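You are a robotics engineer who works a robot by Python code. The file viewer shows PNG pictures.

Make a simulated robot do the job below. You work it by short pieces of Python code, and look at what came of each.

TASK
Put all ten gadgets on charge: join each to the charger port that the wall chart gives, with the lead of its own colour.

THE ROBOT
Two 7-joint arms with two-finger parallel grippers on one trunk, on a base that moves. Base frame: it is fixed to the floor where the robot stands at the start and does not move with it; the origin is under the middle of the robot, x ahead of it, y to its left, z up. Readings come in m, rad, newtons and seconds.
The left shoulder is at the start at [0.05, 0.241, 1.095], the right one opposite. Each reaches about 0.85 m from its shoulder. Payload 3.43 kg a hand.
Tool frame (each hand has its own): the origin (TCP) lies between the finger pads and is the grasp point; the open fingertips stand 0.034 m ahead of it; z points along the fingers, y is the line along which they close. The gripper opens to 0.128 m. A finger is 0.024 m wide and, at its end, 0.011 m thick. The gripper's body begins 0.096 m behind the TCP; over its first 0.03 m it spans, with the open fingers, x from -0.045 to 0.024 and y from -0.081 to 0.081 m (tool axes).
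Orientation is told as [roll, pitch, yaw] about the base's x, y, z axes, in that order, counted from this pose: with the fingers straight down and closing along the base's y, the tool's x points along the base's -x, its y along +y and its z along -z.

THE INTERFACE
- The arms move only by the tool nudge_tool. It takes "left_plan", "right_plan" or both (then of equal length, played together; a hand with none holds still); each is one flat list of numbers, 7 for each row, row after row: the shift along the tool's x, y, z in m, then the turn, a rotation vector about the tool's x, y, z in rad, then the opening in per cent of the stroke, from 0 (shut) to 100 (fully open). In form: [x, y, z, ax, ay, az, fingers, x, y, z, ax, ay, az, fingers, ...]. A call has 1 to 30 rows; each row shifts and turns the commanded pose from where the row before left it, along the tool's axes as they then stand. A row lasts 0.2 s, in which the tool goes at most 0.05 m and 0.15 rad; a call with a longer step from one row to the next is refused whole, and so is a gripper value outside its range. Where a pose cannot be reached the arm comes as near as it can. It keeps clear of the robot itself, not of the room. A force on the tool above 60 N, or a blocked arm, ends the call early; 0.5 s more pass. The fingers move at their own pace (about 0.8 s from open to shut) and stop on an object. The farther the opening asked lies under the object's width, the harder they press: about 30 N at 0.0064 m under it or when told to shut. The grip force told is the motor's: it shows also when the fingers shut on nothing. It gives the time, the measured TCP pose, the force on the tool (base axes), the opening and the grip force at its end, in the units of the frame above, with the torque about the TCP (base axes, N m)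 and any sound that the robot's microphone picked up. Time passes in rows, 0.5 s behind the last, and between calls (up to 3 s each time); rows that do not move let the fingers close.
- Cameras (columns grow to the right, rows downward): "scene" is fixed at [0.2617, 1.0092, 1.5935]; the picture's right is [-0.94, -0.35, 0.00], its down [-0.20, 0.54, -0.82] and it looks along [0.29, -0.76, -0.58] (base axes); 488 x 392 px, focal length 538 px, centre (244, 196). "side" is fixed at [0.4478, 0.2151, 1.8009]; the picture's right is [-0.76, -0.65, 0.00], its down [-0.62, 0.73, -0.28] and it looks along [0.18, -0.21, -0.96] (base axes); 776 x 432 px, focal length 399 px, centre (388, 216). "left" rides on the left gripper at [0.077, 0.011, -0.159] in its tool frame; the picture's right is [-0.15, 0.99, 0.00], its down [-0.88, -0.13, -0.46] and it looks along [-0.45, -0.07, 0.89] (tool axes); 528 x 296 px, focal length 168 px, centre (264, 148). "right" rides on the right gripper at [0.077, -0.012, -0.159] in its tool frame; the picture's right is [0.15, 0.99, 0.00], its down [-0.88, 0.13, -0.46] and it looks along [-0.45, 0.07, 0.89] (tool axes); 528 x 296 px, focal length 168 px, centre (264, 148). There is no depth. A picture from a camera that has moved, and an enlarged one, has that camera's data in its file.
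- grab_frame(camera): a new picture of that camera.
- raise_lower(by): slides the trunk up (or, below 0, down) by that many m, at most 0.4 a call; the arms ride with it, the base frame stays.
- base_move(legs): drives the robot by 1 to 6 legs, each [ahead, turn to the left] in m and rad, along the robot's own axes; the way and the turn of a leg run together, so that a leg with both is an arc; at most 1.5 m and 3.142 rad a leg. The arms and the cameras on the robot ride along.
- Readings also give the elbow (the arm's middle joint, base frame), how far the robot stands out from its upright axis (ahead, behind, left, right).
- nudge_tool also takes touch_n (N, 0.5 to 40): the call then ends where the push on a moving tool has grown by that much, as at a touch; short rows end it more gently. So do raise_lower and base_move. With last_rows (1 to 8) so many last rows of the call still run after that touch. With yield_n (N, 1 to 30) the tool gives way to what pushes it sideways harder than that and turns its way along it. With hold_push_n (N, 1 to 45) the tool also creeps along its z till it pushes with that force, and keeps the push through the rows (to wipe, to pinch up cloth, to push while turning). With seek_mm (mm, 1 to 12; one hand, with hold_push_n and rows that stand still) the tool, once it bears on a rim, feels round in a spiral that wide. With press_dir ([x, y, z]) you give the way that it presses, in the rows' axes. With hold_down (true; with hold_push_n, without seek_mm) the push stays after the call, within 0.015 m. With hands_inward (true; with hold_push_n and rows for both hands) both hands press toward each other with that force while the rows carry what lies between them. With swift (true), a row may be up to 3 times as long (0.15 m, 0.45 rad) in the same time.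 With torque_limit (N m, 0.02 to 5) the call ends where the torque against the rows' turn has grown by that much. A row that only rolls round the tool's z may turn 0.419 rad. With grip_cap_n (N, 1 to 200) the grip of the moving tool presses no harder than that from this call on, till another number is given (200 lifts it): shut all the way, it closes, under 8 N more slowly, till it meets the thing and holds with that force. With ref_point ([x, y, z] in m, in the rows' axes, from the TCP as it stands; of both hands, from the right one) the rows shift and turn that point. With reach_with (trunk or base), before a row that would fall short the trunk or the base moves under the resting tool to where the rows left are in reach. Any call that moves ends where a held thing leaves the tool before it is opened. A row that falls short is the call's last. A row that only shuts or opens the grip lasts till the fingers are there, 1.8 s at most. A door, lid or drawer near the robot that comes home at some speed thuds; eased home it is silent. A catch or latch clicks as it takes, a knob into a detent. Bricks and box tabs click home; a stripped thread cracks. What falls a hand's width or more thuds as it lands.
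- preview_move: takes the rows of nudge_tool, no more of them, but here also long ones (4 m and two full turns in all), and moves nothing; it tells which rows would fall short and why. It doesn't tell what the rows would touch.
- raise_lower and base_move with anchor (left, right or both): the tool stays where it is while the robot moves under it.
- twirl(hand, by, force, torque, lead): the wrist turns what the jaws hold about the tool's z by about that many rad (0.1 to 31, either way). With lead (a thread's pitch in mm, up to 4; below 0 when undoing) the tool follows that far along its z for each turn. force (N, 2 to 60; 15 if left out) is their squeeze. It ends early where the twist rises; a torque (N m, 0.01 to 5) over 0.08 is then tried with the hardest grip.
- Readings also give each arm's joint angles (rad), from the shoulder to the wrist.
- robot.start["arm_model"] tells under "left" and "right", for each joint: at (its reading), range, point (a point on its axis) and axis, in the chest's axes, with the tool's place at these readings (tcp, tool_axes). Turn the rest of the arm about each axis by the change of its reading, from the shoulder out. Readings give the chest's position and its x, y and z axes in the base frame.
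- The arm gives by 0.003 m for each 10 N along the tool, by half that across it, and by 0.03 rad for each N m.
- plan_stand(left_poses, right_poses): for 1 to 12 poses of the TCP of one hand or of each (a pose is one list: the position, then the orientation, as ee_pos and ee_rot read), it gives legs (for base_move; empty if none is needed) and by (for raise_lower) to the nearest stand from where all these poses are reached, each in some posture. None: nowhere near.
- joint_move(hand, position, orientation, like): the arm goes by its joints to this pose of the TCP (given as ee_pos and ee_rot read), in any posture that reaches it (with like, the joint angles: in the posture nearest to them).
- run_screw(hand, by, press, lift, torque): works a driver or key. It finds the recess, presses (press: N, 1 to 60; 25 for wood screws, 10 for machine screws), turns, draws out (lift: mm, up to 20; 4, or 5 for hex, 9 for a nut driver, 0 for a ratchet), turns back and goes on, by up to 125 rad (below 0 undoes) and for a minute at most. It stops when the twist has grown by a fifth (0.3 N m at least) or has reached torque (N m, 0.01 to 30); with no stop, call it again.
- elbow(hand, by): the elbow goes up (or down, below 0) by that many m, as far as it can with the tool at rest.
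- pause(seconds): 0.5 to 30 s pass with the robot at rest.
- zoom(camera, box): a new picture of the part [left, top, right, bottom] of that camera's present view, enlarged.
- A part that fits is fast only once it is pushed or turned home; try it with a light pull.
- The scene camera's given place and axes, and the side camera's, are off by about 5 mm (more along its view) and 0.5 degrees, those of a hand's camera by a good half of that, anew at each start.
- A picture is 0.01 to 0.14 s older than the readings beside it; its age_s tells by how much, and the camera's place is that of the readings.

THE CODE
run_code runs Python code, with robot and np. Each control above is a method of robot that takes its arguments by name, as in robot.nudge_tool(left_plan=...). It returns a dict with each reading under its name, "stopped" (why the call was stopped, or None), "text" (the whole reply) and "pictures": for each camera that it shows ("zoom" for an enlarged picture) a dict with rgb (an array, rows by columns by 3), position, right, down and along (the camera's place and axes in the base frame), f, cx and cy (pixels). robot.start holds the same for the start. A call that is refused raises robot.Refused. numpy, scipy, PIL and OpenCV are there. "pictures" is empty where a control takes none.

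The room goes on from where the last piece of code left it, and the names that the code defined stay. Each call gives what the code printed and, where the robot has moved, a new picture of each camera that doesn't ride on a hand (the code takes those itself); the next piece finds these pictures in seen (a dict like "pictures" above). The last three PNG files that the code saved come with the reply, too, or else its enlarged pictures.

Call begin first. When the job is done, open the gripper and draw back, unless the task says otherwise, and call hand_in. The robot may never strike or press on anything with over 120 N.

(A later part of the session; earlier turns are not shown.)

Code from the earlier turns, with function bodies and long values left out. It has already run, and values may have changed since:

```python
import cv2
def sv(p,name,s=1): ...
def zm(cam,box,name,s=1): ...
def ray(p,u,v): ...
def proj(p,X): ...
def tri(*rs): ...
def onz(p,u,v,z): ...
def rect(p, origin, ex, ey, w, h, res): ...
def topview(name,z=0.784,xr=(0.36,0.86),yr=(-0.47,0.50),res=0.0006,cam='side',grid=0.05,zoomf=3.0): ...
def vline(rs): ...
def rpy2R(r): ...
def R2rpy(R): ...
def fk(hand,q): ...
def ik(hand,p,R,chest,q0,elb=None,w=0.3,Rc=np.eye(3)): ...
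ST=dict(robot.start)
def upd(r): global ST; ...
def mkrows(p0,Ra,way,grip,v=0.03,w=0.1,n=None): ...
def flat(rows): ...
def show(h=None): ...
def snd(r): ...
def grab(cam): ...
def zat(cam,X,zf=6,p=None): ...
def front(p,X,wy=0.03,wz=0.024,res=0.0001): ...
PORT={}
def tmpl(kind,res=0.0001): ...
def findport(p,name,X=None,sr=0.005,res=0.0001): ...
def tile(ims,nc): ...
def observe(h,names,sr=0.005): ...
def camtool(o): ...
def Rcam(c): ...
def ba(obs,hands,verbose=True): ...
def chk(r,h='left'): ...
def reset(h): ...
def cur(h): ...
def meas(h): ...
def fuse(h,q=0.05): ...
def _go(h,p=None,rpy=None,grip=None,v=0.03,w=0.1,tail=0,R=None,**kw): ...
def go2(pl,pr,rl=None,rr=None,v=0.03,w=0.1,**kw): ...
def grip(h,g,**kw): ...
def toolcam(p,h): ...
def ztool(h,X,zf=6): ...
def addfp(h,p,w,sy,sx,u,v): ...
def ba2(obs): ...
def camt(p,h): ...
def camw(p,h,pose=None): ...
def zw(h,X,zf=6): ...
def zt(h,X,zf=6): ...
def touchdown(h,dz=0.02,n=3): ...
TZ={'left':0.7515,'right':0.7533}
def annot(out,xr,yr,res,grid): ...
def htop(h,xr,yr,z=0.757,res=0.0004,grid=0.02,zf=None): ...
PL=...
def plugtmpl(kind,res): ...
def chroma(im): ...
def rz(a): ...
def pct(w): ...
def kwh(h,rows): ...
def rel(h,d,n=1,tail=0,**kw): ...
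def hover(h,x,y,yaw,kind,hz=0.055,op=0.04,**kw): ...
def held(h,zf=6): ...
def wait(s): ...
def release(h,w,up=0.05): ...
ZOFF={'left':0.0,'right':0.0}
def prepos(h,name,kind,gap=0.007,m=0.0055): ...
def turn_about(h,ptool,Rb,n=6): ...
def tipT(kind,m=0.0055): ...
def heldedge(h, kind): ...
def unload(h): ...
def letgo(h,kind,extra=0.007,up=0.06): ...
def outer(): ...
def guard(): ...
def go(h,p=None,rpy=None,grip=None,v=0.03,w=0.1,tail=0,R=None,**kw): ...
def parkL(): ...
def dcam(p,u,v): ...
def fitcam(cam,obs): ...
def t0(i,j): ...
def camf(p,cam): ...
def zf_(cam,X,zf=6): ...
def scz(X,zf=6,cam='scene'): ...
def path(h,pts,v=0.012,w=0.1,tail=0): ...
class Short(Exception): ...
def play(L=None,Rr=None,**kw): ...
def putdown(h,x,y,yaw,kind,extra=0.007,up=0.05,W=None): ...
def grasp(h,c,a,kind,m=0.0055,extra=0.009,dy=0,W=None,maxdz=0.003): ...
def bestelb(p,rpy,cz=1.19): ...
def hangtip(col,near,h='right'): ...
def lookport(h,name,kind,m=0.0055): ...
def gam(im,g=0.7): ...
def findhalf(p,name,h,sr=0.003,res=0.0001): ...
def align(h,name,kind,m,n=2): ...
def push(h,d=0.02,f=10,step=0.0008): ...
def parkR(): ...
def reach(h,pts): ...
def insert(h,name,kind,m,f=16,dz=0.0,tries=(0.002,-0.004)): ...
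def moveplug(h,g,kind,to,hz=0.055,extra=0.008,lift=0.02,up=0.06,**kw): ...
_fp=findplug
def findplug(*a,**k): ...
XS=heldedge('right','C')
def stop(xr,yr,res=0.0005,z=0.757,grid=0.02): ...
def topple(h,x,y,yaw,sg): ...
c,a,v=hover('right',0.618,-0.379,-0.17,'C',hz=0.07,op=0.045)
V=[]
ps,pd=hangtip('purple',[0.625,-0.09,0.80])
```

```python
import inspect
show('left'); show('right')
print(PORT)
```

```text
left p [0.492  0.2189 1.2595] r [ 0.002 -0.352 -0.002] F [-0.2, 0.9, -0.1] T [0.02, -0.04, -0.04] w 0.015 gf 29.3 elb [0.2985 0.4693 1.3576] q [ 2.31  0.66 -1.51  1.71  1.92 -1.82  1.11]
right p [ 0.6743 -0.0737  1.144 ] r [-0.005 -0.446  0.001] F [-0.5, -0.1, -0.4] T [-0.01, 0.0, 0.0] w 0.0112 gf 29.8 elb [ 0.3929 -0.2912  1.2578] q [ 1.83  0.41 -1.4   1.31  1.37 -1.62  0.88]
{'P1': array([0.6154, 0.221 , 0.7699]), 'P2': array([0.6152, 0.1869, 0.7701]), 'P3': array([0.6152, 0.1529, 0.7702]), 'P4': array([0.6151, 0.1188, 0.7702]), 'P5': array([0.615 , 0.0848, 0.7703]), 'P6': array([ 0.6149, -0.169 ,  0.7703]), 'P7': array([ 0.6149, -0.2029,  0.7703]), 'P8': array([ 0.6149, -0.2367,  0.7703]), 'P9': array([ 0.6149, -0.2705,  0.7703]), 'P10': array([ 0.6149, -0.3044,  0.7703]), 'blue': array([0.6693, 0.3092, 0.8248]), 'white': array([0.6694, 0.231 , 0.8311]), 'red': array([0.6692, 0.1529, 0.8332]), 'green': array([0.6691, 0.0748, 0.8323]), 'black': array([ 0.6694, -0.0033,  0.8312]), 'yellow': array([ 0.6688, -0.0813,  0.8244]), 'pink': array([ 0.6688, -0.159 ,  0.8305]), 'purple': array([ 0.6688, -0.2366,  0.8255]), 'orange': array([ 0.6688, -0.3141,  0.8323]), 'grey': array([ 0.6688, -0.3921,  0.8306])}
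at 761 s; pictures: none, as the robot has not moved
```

```python
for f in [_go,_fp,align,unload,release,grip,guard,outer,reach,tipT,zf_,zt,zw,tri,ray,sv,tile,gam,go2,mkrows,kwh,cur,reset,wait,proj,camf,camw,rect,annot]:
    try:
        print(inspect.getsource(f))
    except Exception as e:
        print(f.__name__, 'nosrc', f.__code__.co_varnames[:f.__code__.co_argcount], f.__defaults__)
print(PL,ZOFF,TZ,XS if 'XS' in globals() else None)
sv(stop([0.37,0.72],[-0.46,0.42],0.0006),'top',1)
sv(robot.grab_frame(camera='scene')['pictures']['scene']['rgb'],'sc',2)
```

```text
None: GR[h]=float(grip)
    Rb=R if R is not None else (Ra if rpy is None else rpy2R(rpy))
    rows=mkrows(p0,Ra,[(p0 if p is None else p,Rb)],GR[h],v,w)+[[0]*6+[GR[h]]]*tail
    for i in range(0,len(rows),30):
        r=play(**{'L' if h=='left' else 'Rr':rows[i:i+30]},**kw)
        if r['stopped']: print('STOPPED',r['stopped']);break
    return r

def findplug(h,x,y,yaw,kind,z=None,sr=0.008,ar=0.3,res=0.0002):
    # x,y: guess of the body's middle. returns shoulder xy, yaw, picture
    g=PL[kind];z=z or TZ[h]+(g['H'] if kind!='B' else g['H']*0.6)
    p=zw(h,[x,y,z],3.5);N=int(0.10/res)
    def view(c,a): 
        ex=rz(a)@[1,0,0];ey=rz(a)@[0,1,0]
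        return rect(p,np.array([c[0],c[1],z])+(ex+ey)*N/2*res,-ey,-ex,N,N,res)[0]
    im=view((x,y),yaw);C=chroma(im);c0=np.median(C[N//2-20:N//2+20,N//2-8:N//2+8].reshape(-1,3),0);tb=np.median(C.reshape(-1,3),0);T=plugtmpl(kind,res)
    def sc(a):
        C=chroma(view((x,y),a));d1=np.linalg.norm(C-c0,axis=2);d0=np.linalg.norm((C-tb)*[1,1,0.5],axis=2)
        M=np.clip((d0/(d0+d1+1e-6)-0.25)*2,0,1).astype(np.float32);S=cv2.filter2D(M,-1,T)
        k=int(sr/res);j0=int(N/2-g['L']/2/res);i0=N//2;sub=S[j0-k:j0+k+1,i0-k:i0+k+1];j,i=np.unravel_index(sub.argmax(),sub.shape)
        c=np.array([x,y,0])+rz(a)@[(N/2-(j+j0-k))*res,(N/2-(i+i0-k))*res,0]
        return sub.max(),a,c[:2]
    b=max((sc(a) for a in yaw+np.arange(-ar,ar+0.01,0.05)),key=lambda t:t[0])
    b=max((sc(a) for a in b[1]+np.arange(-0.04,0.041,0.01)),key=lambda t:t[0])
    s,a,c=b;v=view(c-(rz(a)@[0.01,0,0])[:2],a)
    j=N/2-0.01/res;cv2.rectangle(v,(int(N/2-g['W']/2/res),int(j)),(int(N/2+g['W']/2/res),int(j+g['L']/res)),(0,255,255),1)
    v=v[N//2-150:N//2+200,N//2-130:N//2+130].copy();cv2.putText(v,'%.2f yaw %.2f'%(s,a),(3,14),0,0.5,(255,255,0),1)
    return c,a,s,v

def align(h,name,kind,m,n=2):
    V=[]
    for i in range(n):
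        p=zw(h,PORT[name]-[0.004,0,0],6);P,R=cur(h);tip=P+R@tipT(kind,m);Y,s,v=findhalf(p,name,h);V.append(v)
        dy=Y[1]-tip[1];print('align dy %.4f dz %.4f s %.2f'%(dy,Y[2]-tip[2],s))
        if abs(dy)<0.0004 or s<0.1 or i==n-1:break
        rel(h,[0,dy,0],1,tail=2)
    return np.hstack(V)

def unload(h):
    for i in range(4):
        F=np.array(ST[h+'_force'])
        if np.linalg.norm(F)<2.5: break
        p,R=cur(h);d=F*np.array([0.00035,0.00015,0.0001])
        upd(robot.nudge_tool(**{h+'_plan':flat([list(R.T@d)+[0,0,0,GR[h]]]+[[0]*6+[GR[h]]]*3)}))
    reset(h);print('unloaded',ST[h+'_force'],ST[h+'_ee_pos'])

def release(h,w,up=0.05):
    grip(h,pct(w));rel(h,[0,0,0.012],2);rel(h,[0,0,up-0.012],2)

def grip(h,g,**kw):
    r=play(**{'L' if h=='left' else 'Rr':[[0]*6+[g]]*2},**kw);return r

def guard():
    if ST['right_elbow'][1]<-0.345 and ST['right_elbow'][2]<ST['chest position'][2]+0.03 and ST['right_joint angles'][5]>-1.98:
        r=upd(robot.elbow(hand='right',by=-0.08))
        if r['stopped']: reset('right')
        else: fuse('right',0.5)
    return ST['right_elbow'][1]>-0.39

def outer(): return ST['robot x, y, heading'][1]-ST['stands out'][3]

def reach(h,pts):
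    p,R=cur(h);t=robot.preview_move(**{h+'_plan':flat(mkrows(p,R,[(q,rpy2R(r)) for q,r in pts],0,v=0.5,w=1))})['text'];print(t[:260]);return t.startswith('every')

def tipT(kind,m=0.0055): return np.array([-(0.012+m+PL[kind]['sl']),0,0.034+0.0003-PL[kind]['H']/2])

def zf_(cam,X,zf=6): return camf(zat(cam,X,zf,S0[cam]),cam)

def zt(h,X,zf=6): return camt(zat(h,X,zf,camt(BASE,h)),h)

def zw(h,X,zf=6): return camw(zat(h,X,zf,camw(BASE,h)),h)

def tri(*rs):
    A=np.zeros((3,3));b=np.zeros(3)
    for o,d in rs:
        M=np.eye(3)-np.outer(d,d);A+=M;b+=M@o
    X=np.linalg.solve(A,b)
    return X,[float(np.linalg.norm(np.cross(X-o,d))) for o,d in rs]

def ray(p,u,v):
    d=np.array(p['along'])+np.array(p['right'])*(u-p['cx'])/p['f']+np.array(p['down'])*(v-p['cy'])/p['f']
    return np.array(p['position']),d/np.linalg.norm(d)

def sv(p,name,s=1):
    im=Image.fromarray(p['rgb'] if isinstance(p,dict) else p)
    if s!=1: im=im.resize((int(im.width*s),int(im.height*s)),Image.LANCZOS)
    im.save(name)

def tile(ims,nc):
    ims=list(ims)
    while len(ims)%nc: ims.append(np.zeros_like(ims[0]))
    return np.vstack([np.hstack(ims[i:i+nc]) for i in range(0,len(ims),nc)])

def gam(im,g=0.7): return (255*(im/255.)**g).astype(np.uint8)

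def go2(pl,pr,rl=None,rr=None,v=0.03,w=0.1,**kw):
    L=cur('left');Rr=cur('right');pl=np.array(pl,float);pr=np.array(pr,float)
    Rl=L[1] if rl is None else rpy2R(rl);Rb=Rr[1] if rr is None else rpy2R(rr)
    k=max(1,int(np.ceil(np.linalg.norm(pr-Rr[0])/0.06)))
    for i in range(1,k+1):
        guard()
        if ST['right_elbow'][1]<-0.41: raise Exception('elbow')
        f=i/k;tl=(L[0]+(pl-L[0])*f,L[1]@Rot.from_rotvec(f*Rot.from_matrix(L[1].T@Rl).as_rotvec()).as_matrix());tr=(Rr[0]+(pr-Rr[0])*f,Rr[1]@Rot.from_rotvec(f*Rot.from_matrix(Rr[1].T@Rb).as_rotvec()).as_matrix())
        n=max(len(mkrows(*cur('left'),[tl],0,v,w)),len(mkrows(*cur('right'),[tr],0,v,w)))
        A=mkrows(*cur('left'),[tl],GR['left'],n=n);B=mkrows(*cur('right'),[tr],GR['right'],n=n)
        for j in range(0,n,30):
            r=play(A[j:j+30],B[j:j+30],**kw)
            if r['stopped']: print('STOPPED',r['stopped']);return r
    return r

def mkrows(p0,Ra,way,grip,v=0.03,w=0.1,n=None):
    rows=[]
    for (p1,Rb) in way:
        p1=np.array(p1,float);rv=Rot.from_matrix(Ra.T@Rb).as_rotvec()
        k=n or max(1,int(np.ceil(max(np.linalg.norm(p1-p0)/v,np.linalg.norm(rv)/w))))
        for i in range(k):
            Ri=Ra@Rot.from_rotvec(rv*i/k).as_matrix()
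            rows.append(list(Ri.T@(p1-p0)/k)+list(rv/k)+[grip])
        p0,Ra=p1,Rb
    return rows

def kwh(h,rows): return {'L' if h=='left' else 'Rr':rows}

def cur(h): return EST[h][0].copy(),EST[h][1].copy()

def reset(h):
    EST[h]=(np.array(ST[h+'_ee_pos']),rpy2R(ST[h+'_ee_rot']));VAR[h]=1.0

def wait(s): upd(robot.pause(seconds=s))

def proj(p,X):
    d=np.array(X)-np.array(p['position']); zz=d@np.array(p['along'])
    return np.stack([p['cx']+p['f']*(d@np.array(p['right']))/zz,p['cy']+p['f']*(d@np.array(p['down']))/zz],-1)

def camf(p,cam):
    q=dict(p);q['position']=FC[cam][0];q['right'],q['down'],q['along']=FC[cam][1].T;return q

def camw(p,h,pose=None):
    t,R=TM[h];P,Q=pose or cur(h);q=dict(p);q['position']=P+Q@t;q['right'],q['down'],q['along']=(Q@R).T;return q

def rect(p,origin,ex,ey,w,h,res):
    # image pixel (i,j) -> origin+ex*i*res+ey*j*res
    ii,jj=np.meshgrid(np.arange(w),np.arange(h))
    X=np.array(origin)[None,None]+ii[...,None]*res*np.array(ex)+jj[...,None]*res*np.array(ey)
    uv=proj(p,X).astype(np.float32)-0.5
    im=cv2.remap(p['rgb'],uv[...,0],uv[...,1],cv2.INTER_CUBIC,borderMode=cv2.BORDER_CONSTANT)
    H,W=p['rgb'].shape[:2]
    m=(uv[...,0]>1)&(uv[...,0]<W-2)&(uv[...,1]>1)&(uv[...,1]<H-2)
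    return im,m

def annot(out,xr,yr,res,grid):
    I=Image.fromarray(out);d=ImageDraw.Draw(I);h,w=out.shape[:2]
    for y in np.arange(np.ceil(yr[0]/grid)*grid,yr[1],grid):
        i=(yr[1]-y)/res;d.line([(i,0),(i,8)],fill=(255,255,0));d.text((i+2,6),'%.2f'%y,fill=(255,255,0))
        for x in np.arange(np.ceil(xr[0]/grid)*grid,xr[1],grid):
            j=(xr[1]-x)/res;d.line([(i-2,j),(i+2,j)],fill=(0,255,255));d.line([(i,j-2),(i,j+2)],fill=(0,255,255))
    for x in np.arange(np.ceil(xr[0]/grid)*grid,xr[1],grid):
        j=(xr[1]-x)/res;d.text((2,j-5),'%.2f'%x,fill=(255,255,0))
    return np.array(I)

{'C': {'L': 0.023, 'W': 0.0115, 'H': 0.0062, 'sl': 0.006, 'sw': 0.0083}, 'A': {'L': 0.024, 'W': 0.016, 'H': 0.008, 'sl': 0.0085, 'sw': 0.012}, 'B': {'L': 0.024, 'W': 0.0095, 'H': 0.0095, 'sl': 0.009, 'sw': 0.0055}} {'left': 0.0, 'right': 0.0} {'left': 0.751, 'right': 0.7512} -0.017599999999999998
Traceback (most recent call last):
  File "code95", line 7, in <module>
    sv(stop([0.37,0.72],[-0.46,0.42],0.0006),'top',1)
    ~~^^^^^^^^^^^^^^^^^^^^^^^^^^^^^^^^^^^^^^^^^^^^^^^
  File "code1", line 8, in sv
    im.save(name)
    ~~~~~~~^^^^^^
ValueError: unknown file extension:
at 762 s; pictures: 1079_zoom.png
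```

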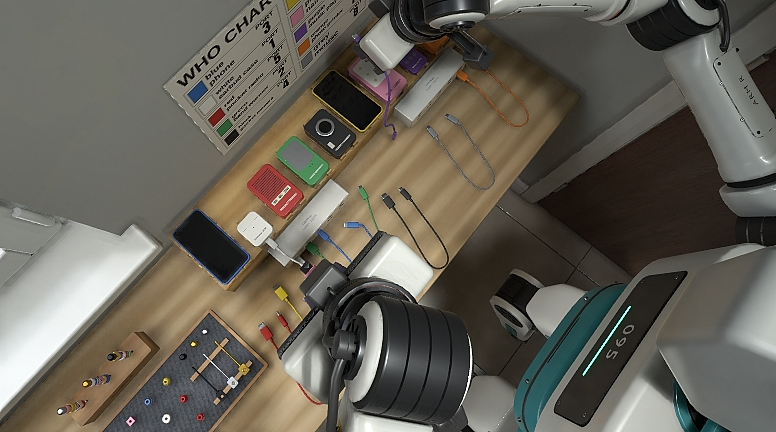

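```python
sv(stop([0.37,0.72],[-0.46,0.42],0.0007),'top.png',1)
sv(robot.grab_frame(camera='scene')['pictures']['scene']['rgb'],'sc.png',2)
ps,pd=hangtip('purple',[0.625,-0.095,0.80])
sv(np.hstack([cv2.resize(ps['rgb'],(600,480)),cv2.resize(pd['rgb'],(862,480))]),'h.png')
```

```text
at 762 s; pictures: top.png, sc.png, h.png
```

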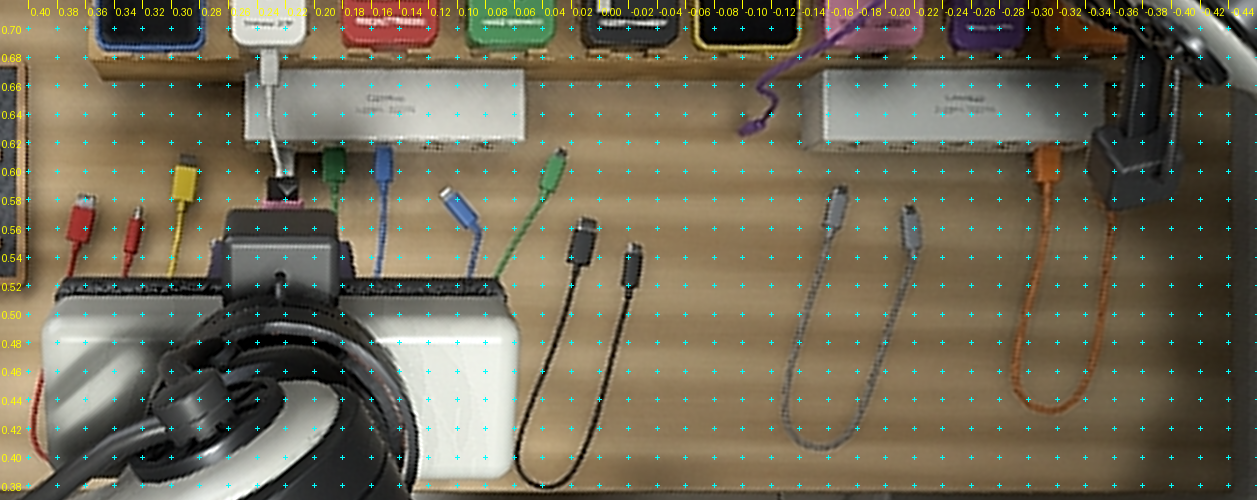

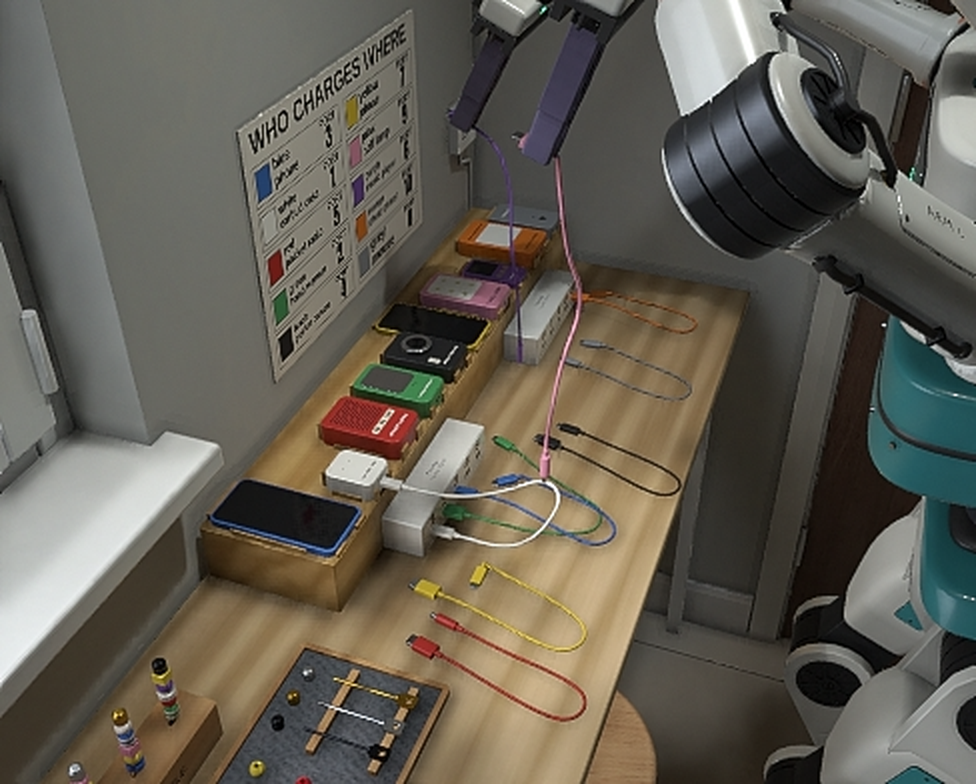

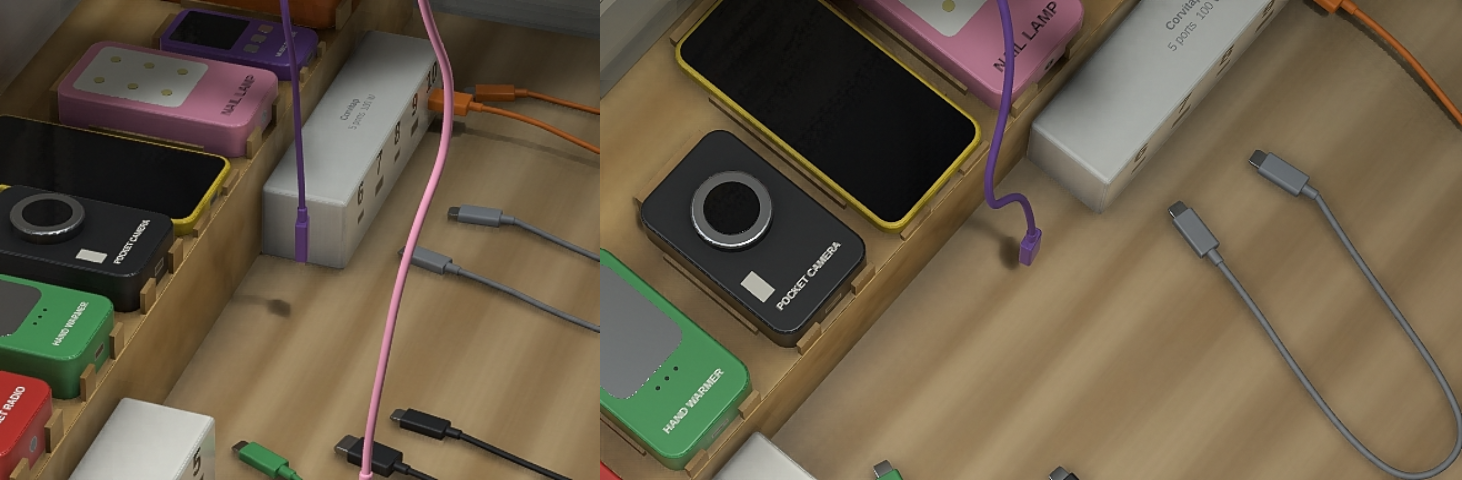

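```python
print(ps['rgb'].shape,pd['rgb'].shape)
u1=np.array([302/600*ps['rgb'].shape[1],270/480*ps['rgb'].shape[0]]);u2=np.array([(1027-600)/862*pd['rgb'].shape[1],264/480*pd['rgb'].shape[0]])
X,e=tri(ray(ps,*u1),ray(pd,*u2));print(X,e)
P=cur('right')[0];off=X-P;print(off)
T=np.array([0.635,-0.095,0.751])-off;print(T)
reach('right',[(T+[0,0,.002],[0,-0.45,0]),(T+[-.04,.008,-.031],[0,-0.45,0]),(T+[-.083,.013,-.046],[0,-0.45,0])])
```

```text
(392, 488, 3) (432, 776, 3)
[ 0.6214 -0.089   0.7852] [0.00015844657364180834, 0.00015844657364197162]
[-0.0534 -0.0145 -0.3595]
[ 0.6884 -0.0805  1.1105]
every row is in reach
at 762 s; pictures: scene, side
```

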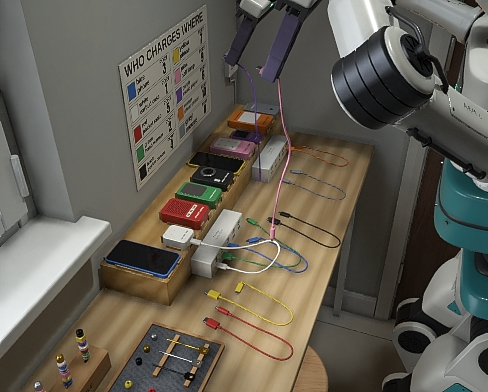

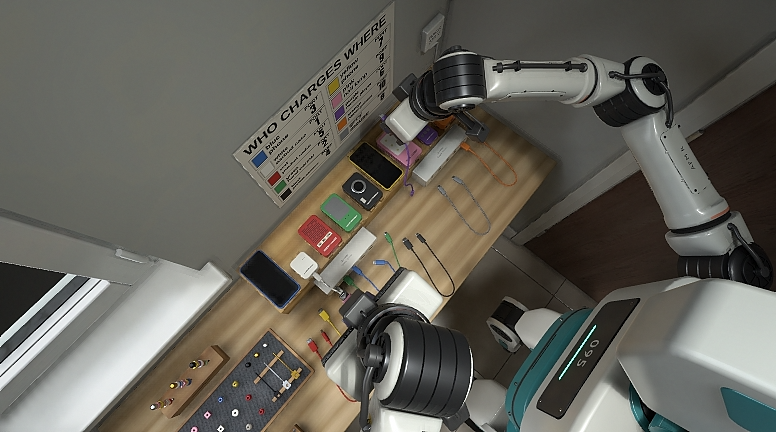

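```python
pr=[0,-0.45,0]
go('right',T+[0,0,0.012],pr,v=0.01,tail=4)
path('right',[(T+[0,0,.002],pr),(T+[-.04,.008,-.031],pr),(T+[-.083,.013,-.046],pr)],v=0.008,tail=2)
ps,pd=hangtip('purple',[0.60,-0.095,0.79])
sv(np.hstack([cv2.resize(ps['rgb'],(600,480)),cv2.resize(pd['rgb'],(862,480))]),'h.png');show('right')
```

```text
right p [ 0.6059 -0.0677  1.0639] r [-0.005 -0.446  0.001] F [0.5, -0.6, -0.8] T [0.0, -0.01, -0.01] w 0.0112 gf 29.3 elb [ 0.3789 -0.335   1.2277] q [ 1.7   0.56 -1.45  1.74  1.3  -1.57  1.17]
at 767 s; pictures: scene, side, h.png
```

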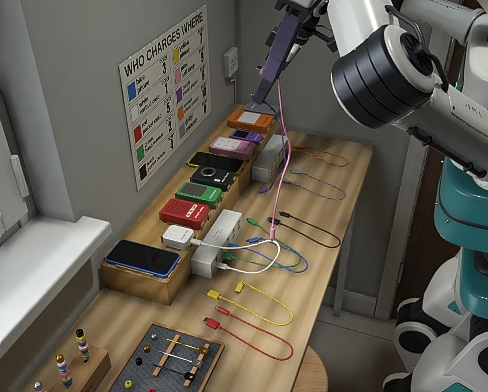

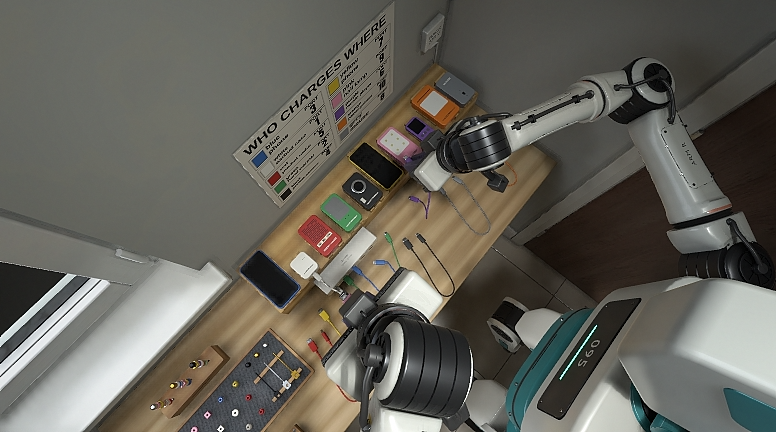

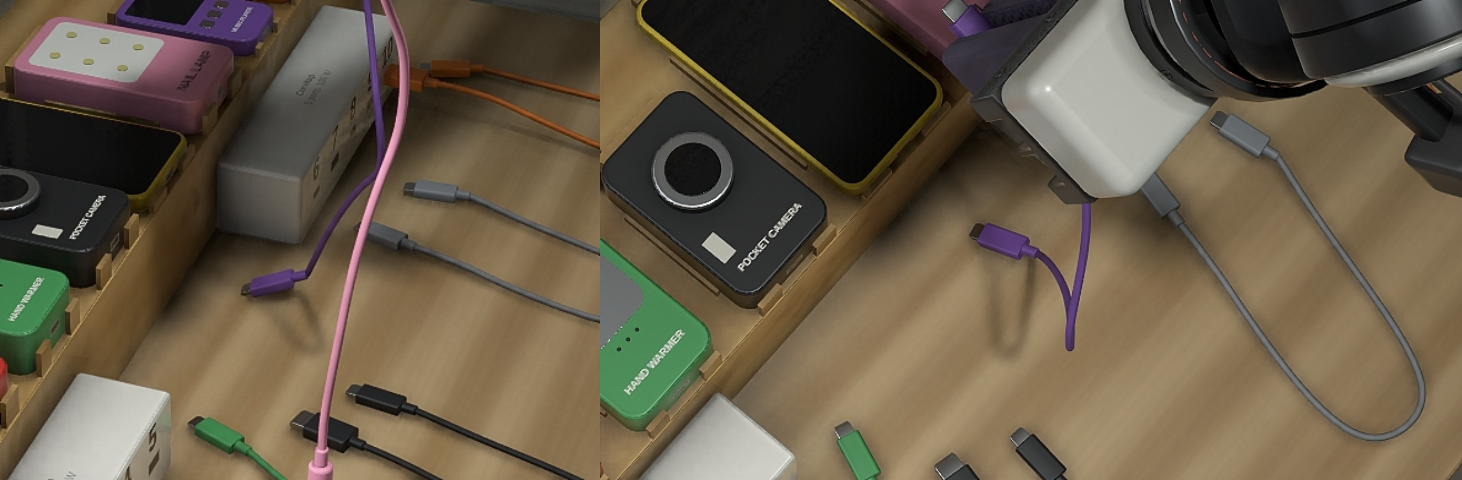

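```python
path('right',[([0.575,-0.06,1.01],[0,-0.40,0]),([0.56,-0.056,0.93],[0,-0.25,0])],v=0.012,tail=2)
sv(stop([0.37,0.70],[-0.25,0.10],0.0005),'top.png');sv(scz([0.55,-0.08,0.8],4),'s.png',1.5);show('right')
```

```text
right p [ 0.56   -0.0535  0.9303] r [ 0.    -0.254 -0.001] F [-0.4, -0.1, 0.2] T [0.04, -0.03, -0.01] w 0.0112 gf 29.5 elb [ 0.3829 -0.3303  1.163 ] q [ 1.48  0.55 -1.55  1.78  1.25 -1.48  1.25]
at 770 s; pictures: scene, side, top.png, s.png
```

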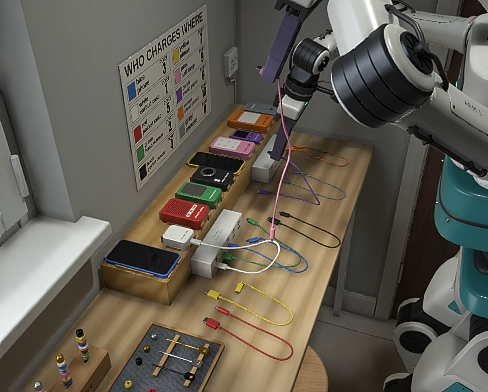

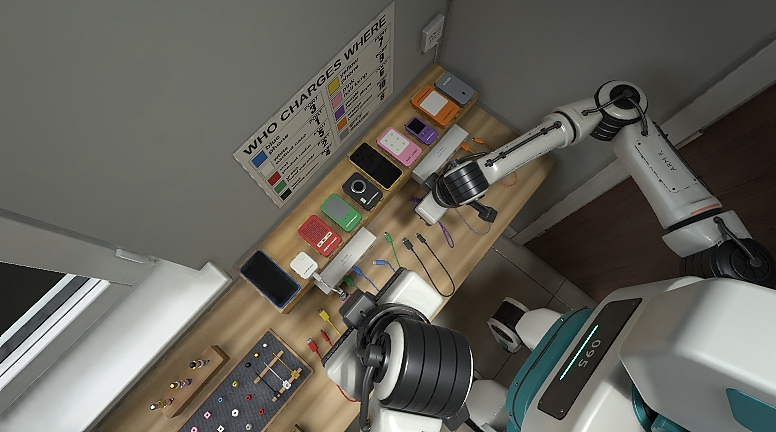

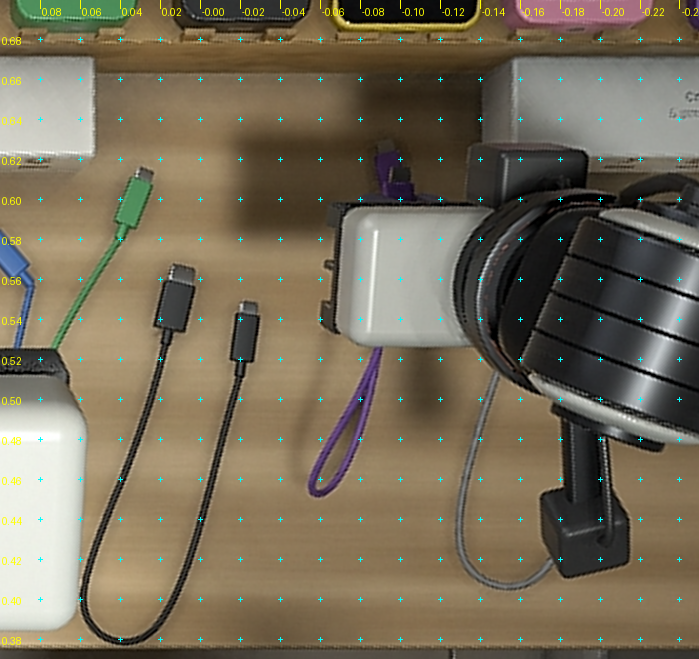

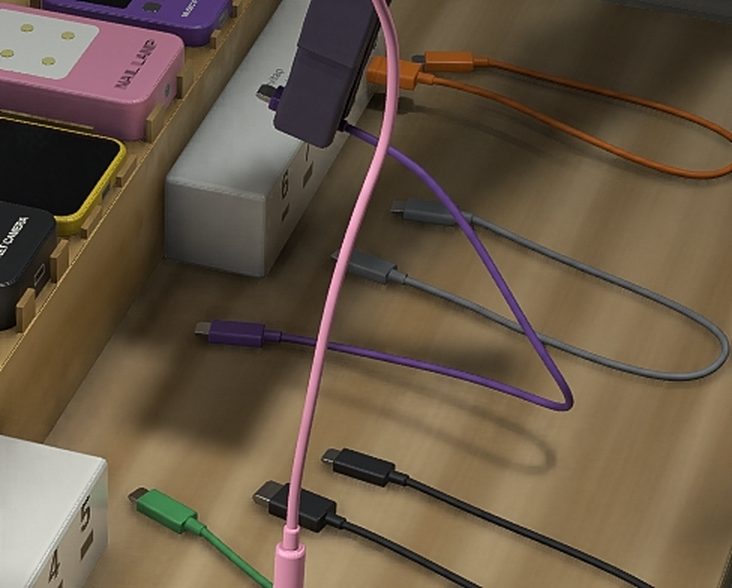

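```python
path('right',[([0.57,-0.052,0.86],[0,-0.08,0]),([0.585,-0.052,0.82],[0,0,0])],v=0.012,tail=1)
putdown('right',0.59,-0.054,0.0,'C',extra=0.006,up=0.06)
sv(htop('right',[0.42,0.68],[-0.20,0.06]),'top.png');sv(scz([0.55,-0.08,0.78],4),'s.png',1.5);show('right')
```

```text
putdown dz -0.0018 True
right p [ 0.5903 -0.0532  0.8434] r [ 0.003  0.    -0.004] F [0.1, 0.3, 0.2] T [-0.01, 0.01, 0.0] w 0.0177 gf 0.1 elb [ 0.3943 -0.2809  1.1201] q [ 1.33  0.37 -1.55  1.3   1.37 -1.45  0.93]
at 780 s; pictures: scene, side, top.png, s.png
```

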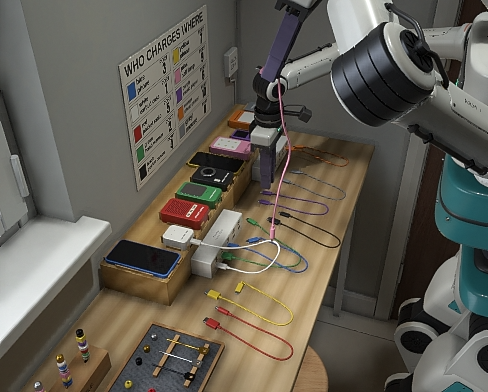

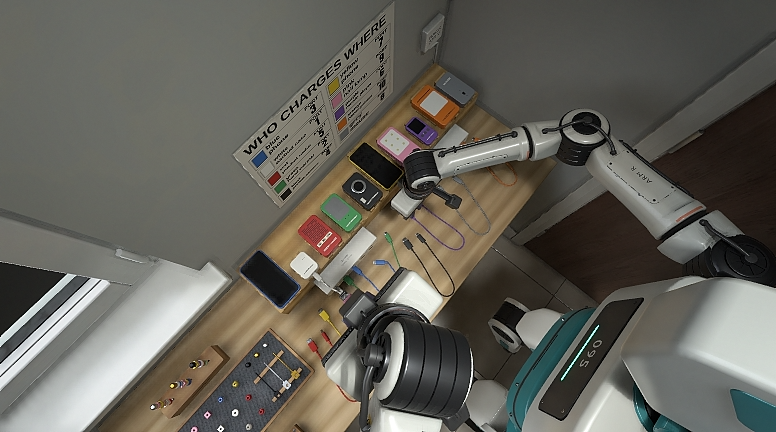

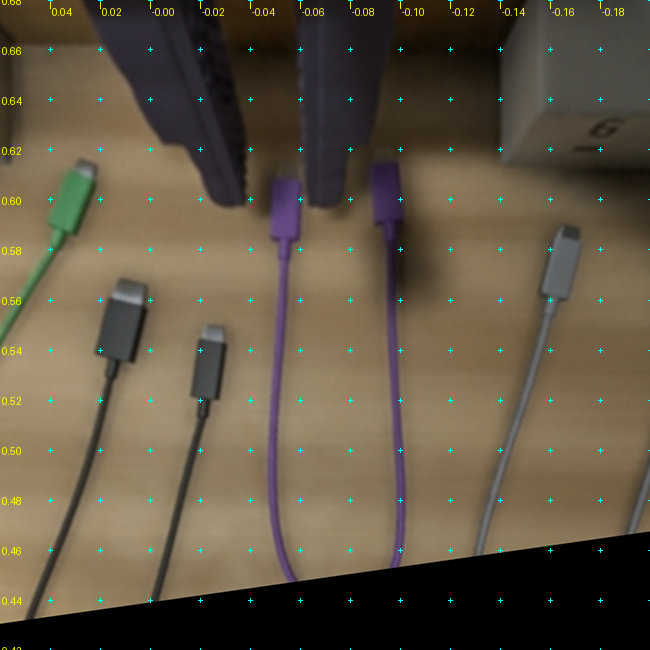

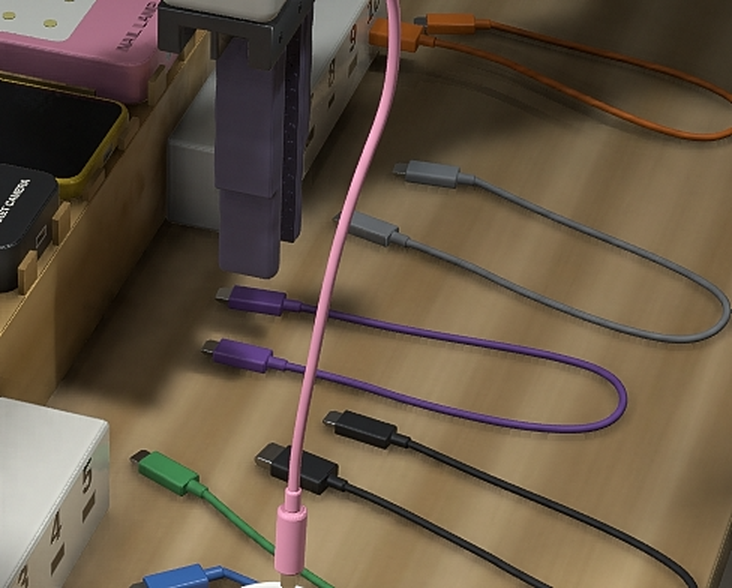

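```python
go('right',[0.59,-0.2,0.86],[0,0,0.1],grip=pct(0.03))
c,a,v=hover('right',0.587,-0.352,0.25,'C',op=0.03)
sv(v,'v.png',1.5);sv(gam(htop('right',[0.45,0.68],[-0.44,-0.22])),'top.png');show('right');print(outer())
```

```text
plug [ 0.5987 -0.3503] 0.33 1.13
right p [ 0.5862 -0.3513  0.8407] r [0.003 0.    0.248] F [0.6, -0.4, 0.2] T [-0.01, -0.03, -0.01] w 0.0298 gf 0.1 elb [ 0.3008 -0.3319  0.9845] q [ 0.7   0.49 -0.13  1.26  0.49 -1.93 -0.29]
-0.41609999999999997
at 792 s; pictures: scene, side, v.png, top.png
```

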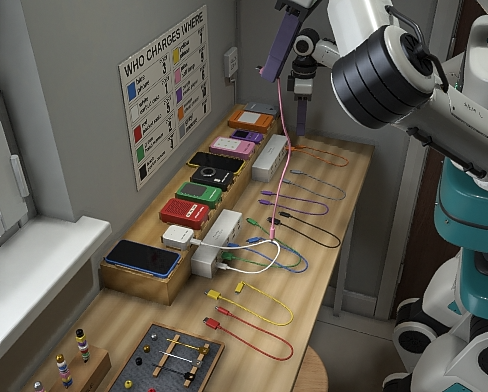

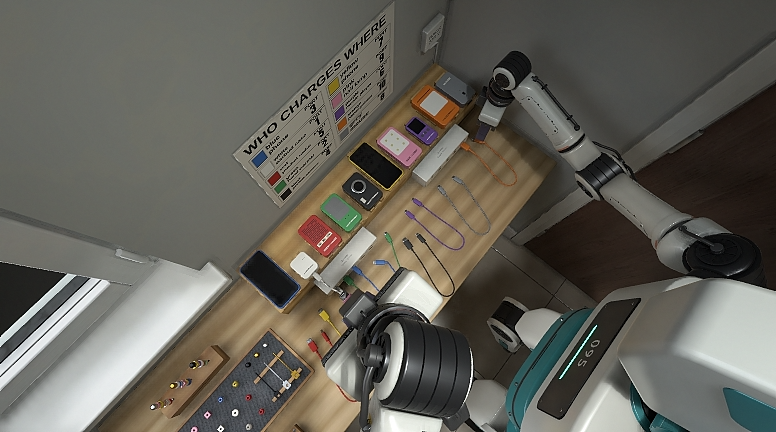

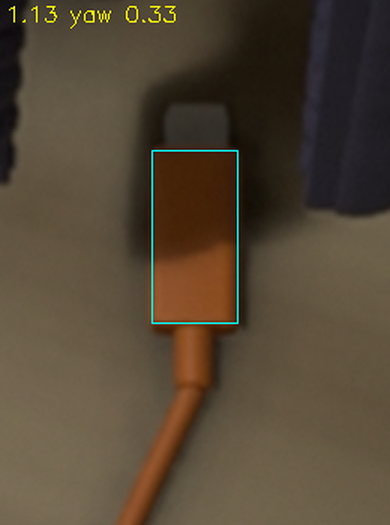

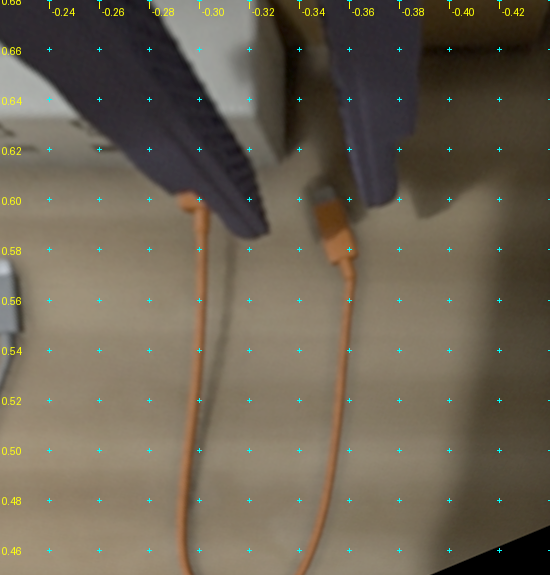

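```python
h='right'
assert grasp(h,c,a,'C',m=0.006)
rel(h,[0,0,0.03],3)
go(h,[0.59,-0.345,0.86],[0,0,0.1],v=0.012,tail=1)
XS=heldedge(h,'C');m=-XS-0.012;print('m',m)
im0=held(h)
mm=m if 0.0045<m<0.0075 else 0.006
go(h,prepos(h,'orange','C',0.03,mm)+[0,0,0.01],[0,0,0],v=0.012,tail=2)
sv(np.hstack([gam(im0),gam(held(h))]),'v.png');sv(scz([0.62,-0.32,0.82],5),'s.png',1.5);show(h);print(outer())
```

```text
grasp: touch dz -0.0010 width 0.0108 force 30.5 [0.5, 0.5, 0.0]
m 0.005899999999999999
right p [ 0.6144 -0.3146  0.874 ] r [-0.003  0.002  0.   ] F [0.1, -0.5, 0.9] T [-0.01, 0.01, -0.02] w 0.0108 gf 30.2 elb [ 0.3332 -0.2997  1.0015] q [ 0.82  0.38 -0.14  1.2   0.4  -2.   -0.02]
-0.3731
at 802 s; pictures: scene, side, v.png, s.png
```

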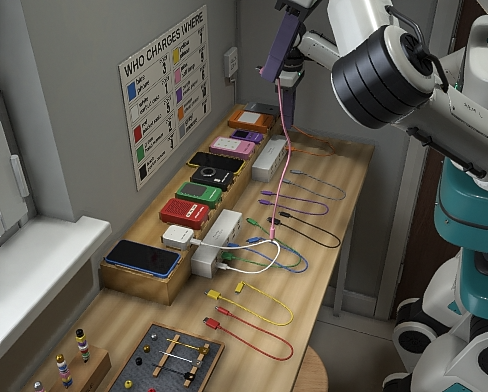

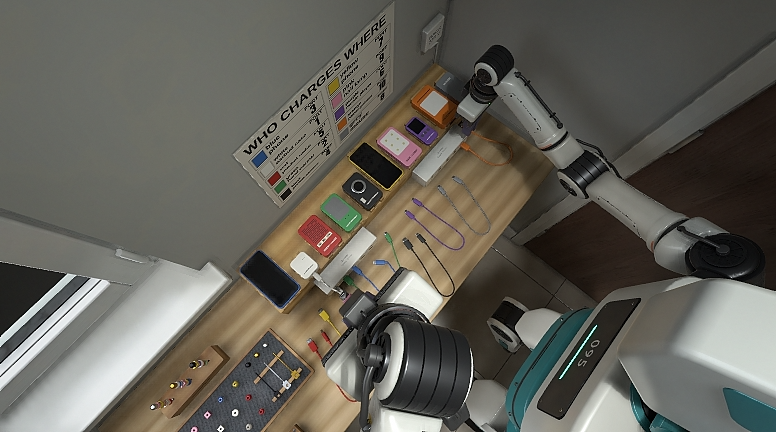

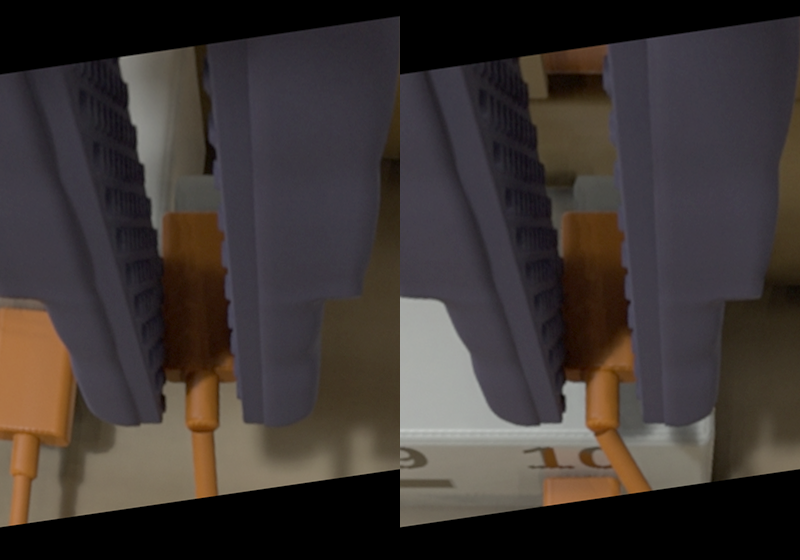

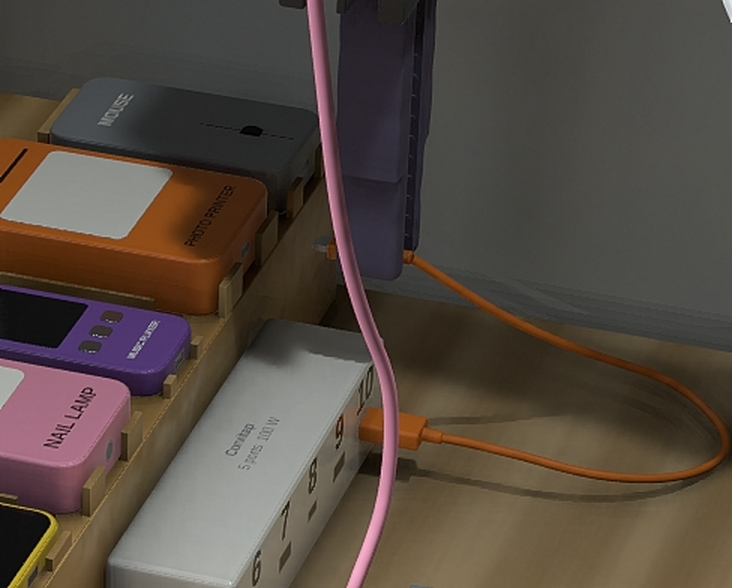

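```python
ok,A=insert(h,'orange','C',mm)
sv(gam(A),'a.png');sv(gam(held(h)),'v.png');sv(scz([0.65,-0.32,0.83],6),'s.png',1.5);show(h)
```

```text
align dy -0.0008 dz -0.0014 s 0.17
align dy -0.0009 dz -0.0012 s 0.17
align dy 0.0007 dz -0.0013 s 0.19
  est off right [-0.0071  0.0003  0.0006] [-0.0035  0.015   0.    ]
   heard: snap
push: went [0.0125 0.0003 0.0006] F [-14.3, 1.9, 3.7] ['heard: snap'] no stop
right p [ 0.6506 -0.3158  0.8643] r [0.002 0.015 0.   ] F [-14.3, 1.9, 3.7] T [0.07, 0.39, 0.05] w 0.0108 gf 30.2 elb [ 0.3648 -0.285   1.0371] q [ 0.98  0.34 -0.19  0.88  0.36 -1.86 -0.08]
at 811 s; pictures: scene, side, a.png, v.png, s.png
```

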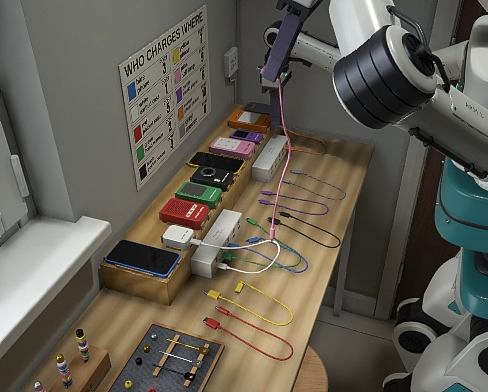

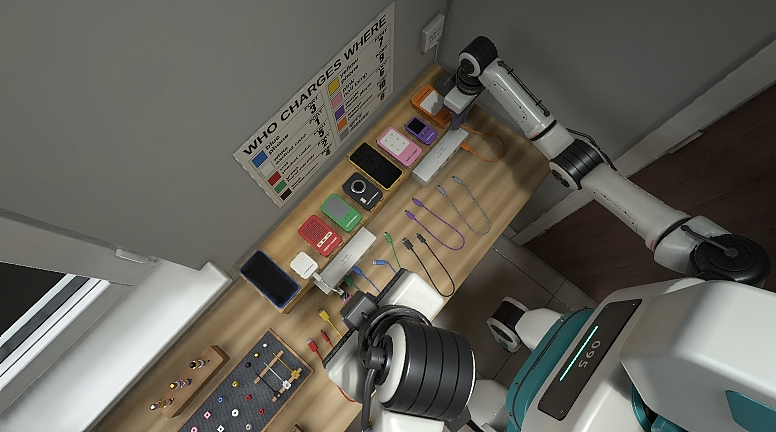

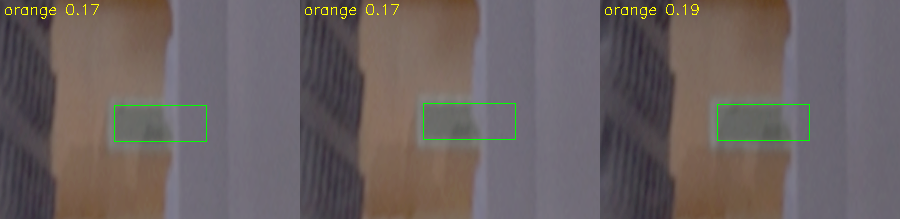

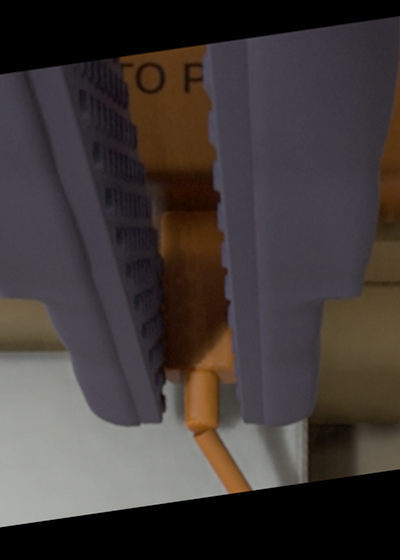

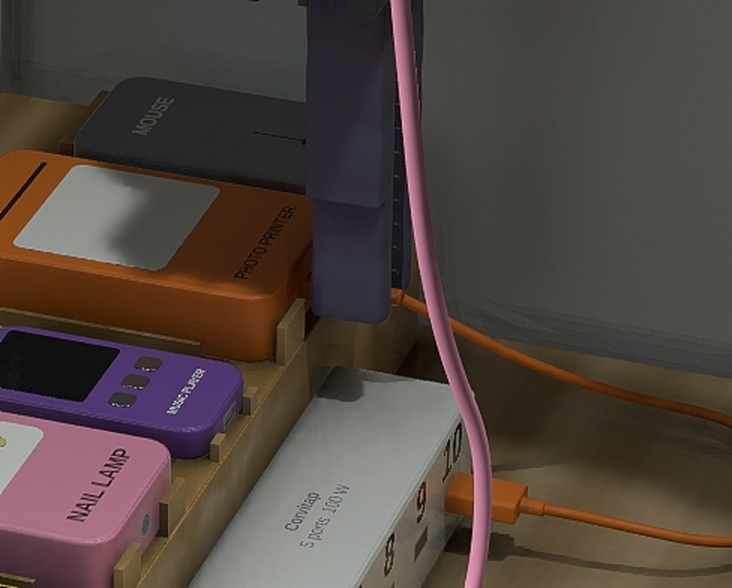

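```python
im=letgo(h,'C',up=0.05)
go(h,[0.62,-0.25,0.915],[0,0,0])
go(h,[0.57,-0.219,0.90],[0,0,0.05])
c,a,v=hover(h,0.558,-0.219,0.08,'C',op=0.03)
sv(np.hstack([gam(im),cv2.resize(v,(416,560))]),'v.png');sv(scz([0.58,-0.30,0.80],4),'s.png',1.5);sv(scz([0.56,-0.30,0.80],5,'side'),'d.png',1.3);show(h)
```

```text
unloaded [-1.0, -0.4, -0.4] [0.6506, -0.3153, 0.8639]
plug [ 0.5701 -0.2177] 0.09 1.0
right p [ 0.5581 -0.2189  0.8413] r [0.001 0.001 0.081] F [-0.1, 0.5, -0.6] T [0.03, -0.01, 0.03] w 0.0298 gf 0.0 elb [ 0.2994 -0.3463  1.0012] q [ 0.73  0.58 -0.61  1.56  0.86 -1.88  0.44]
at 821 s; pictures: scene, side, v.png, s.png, d.png
```

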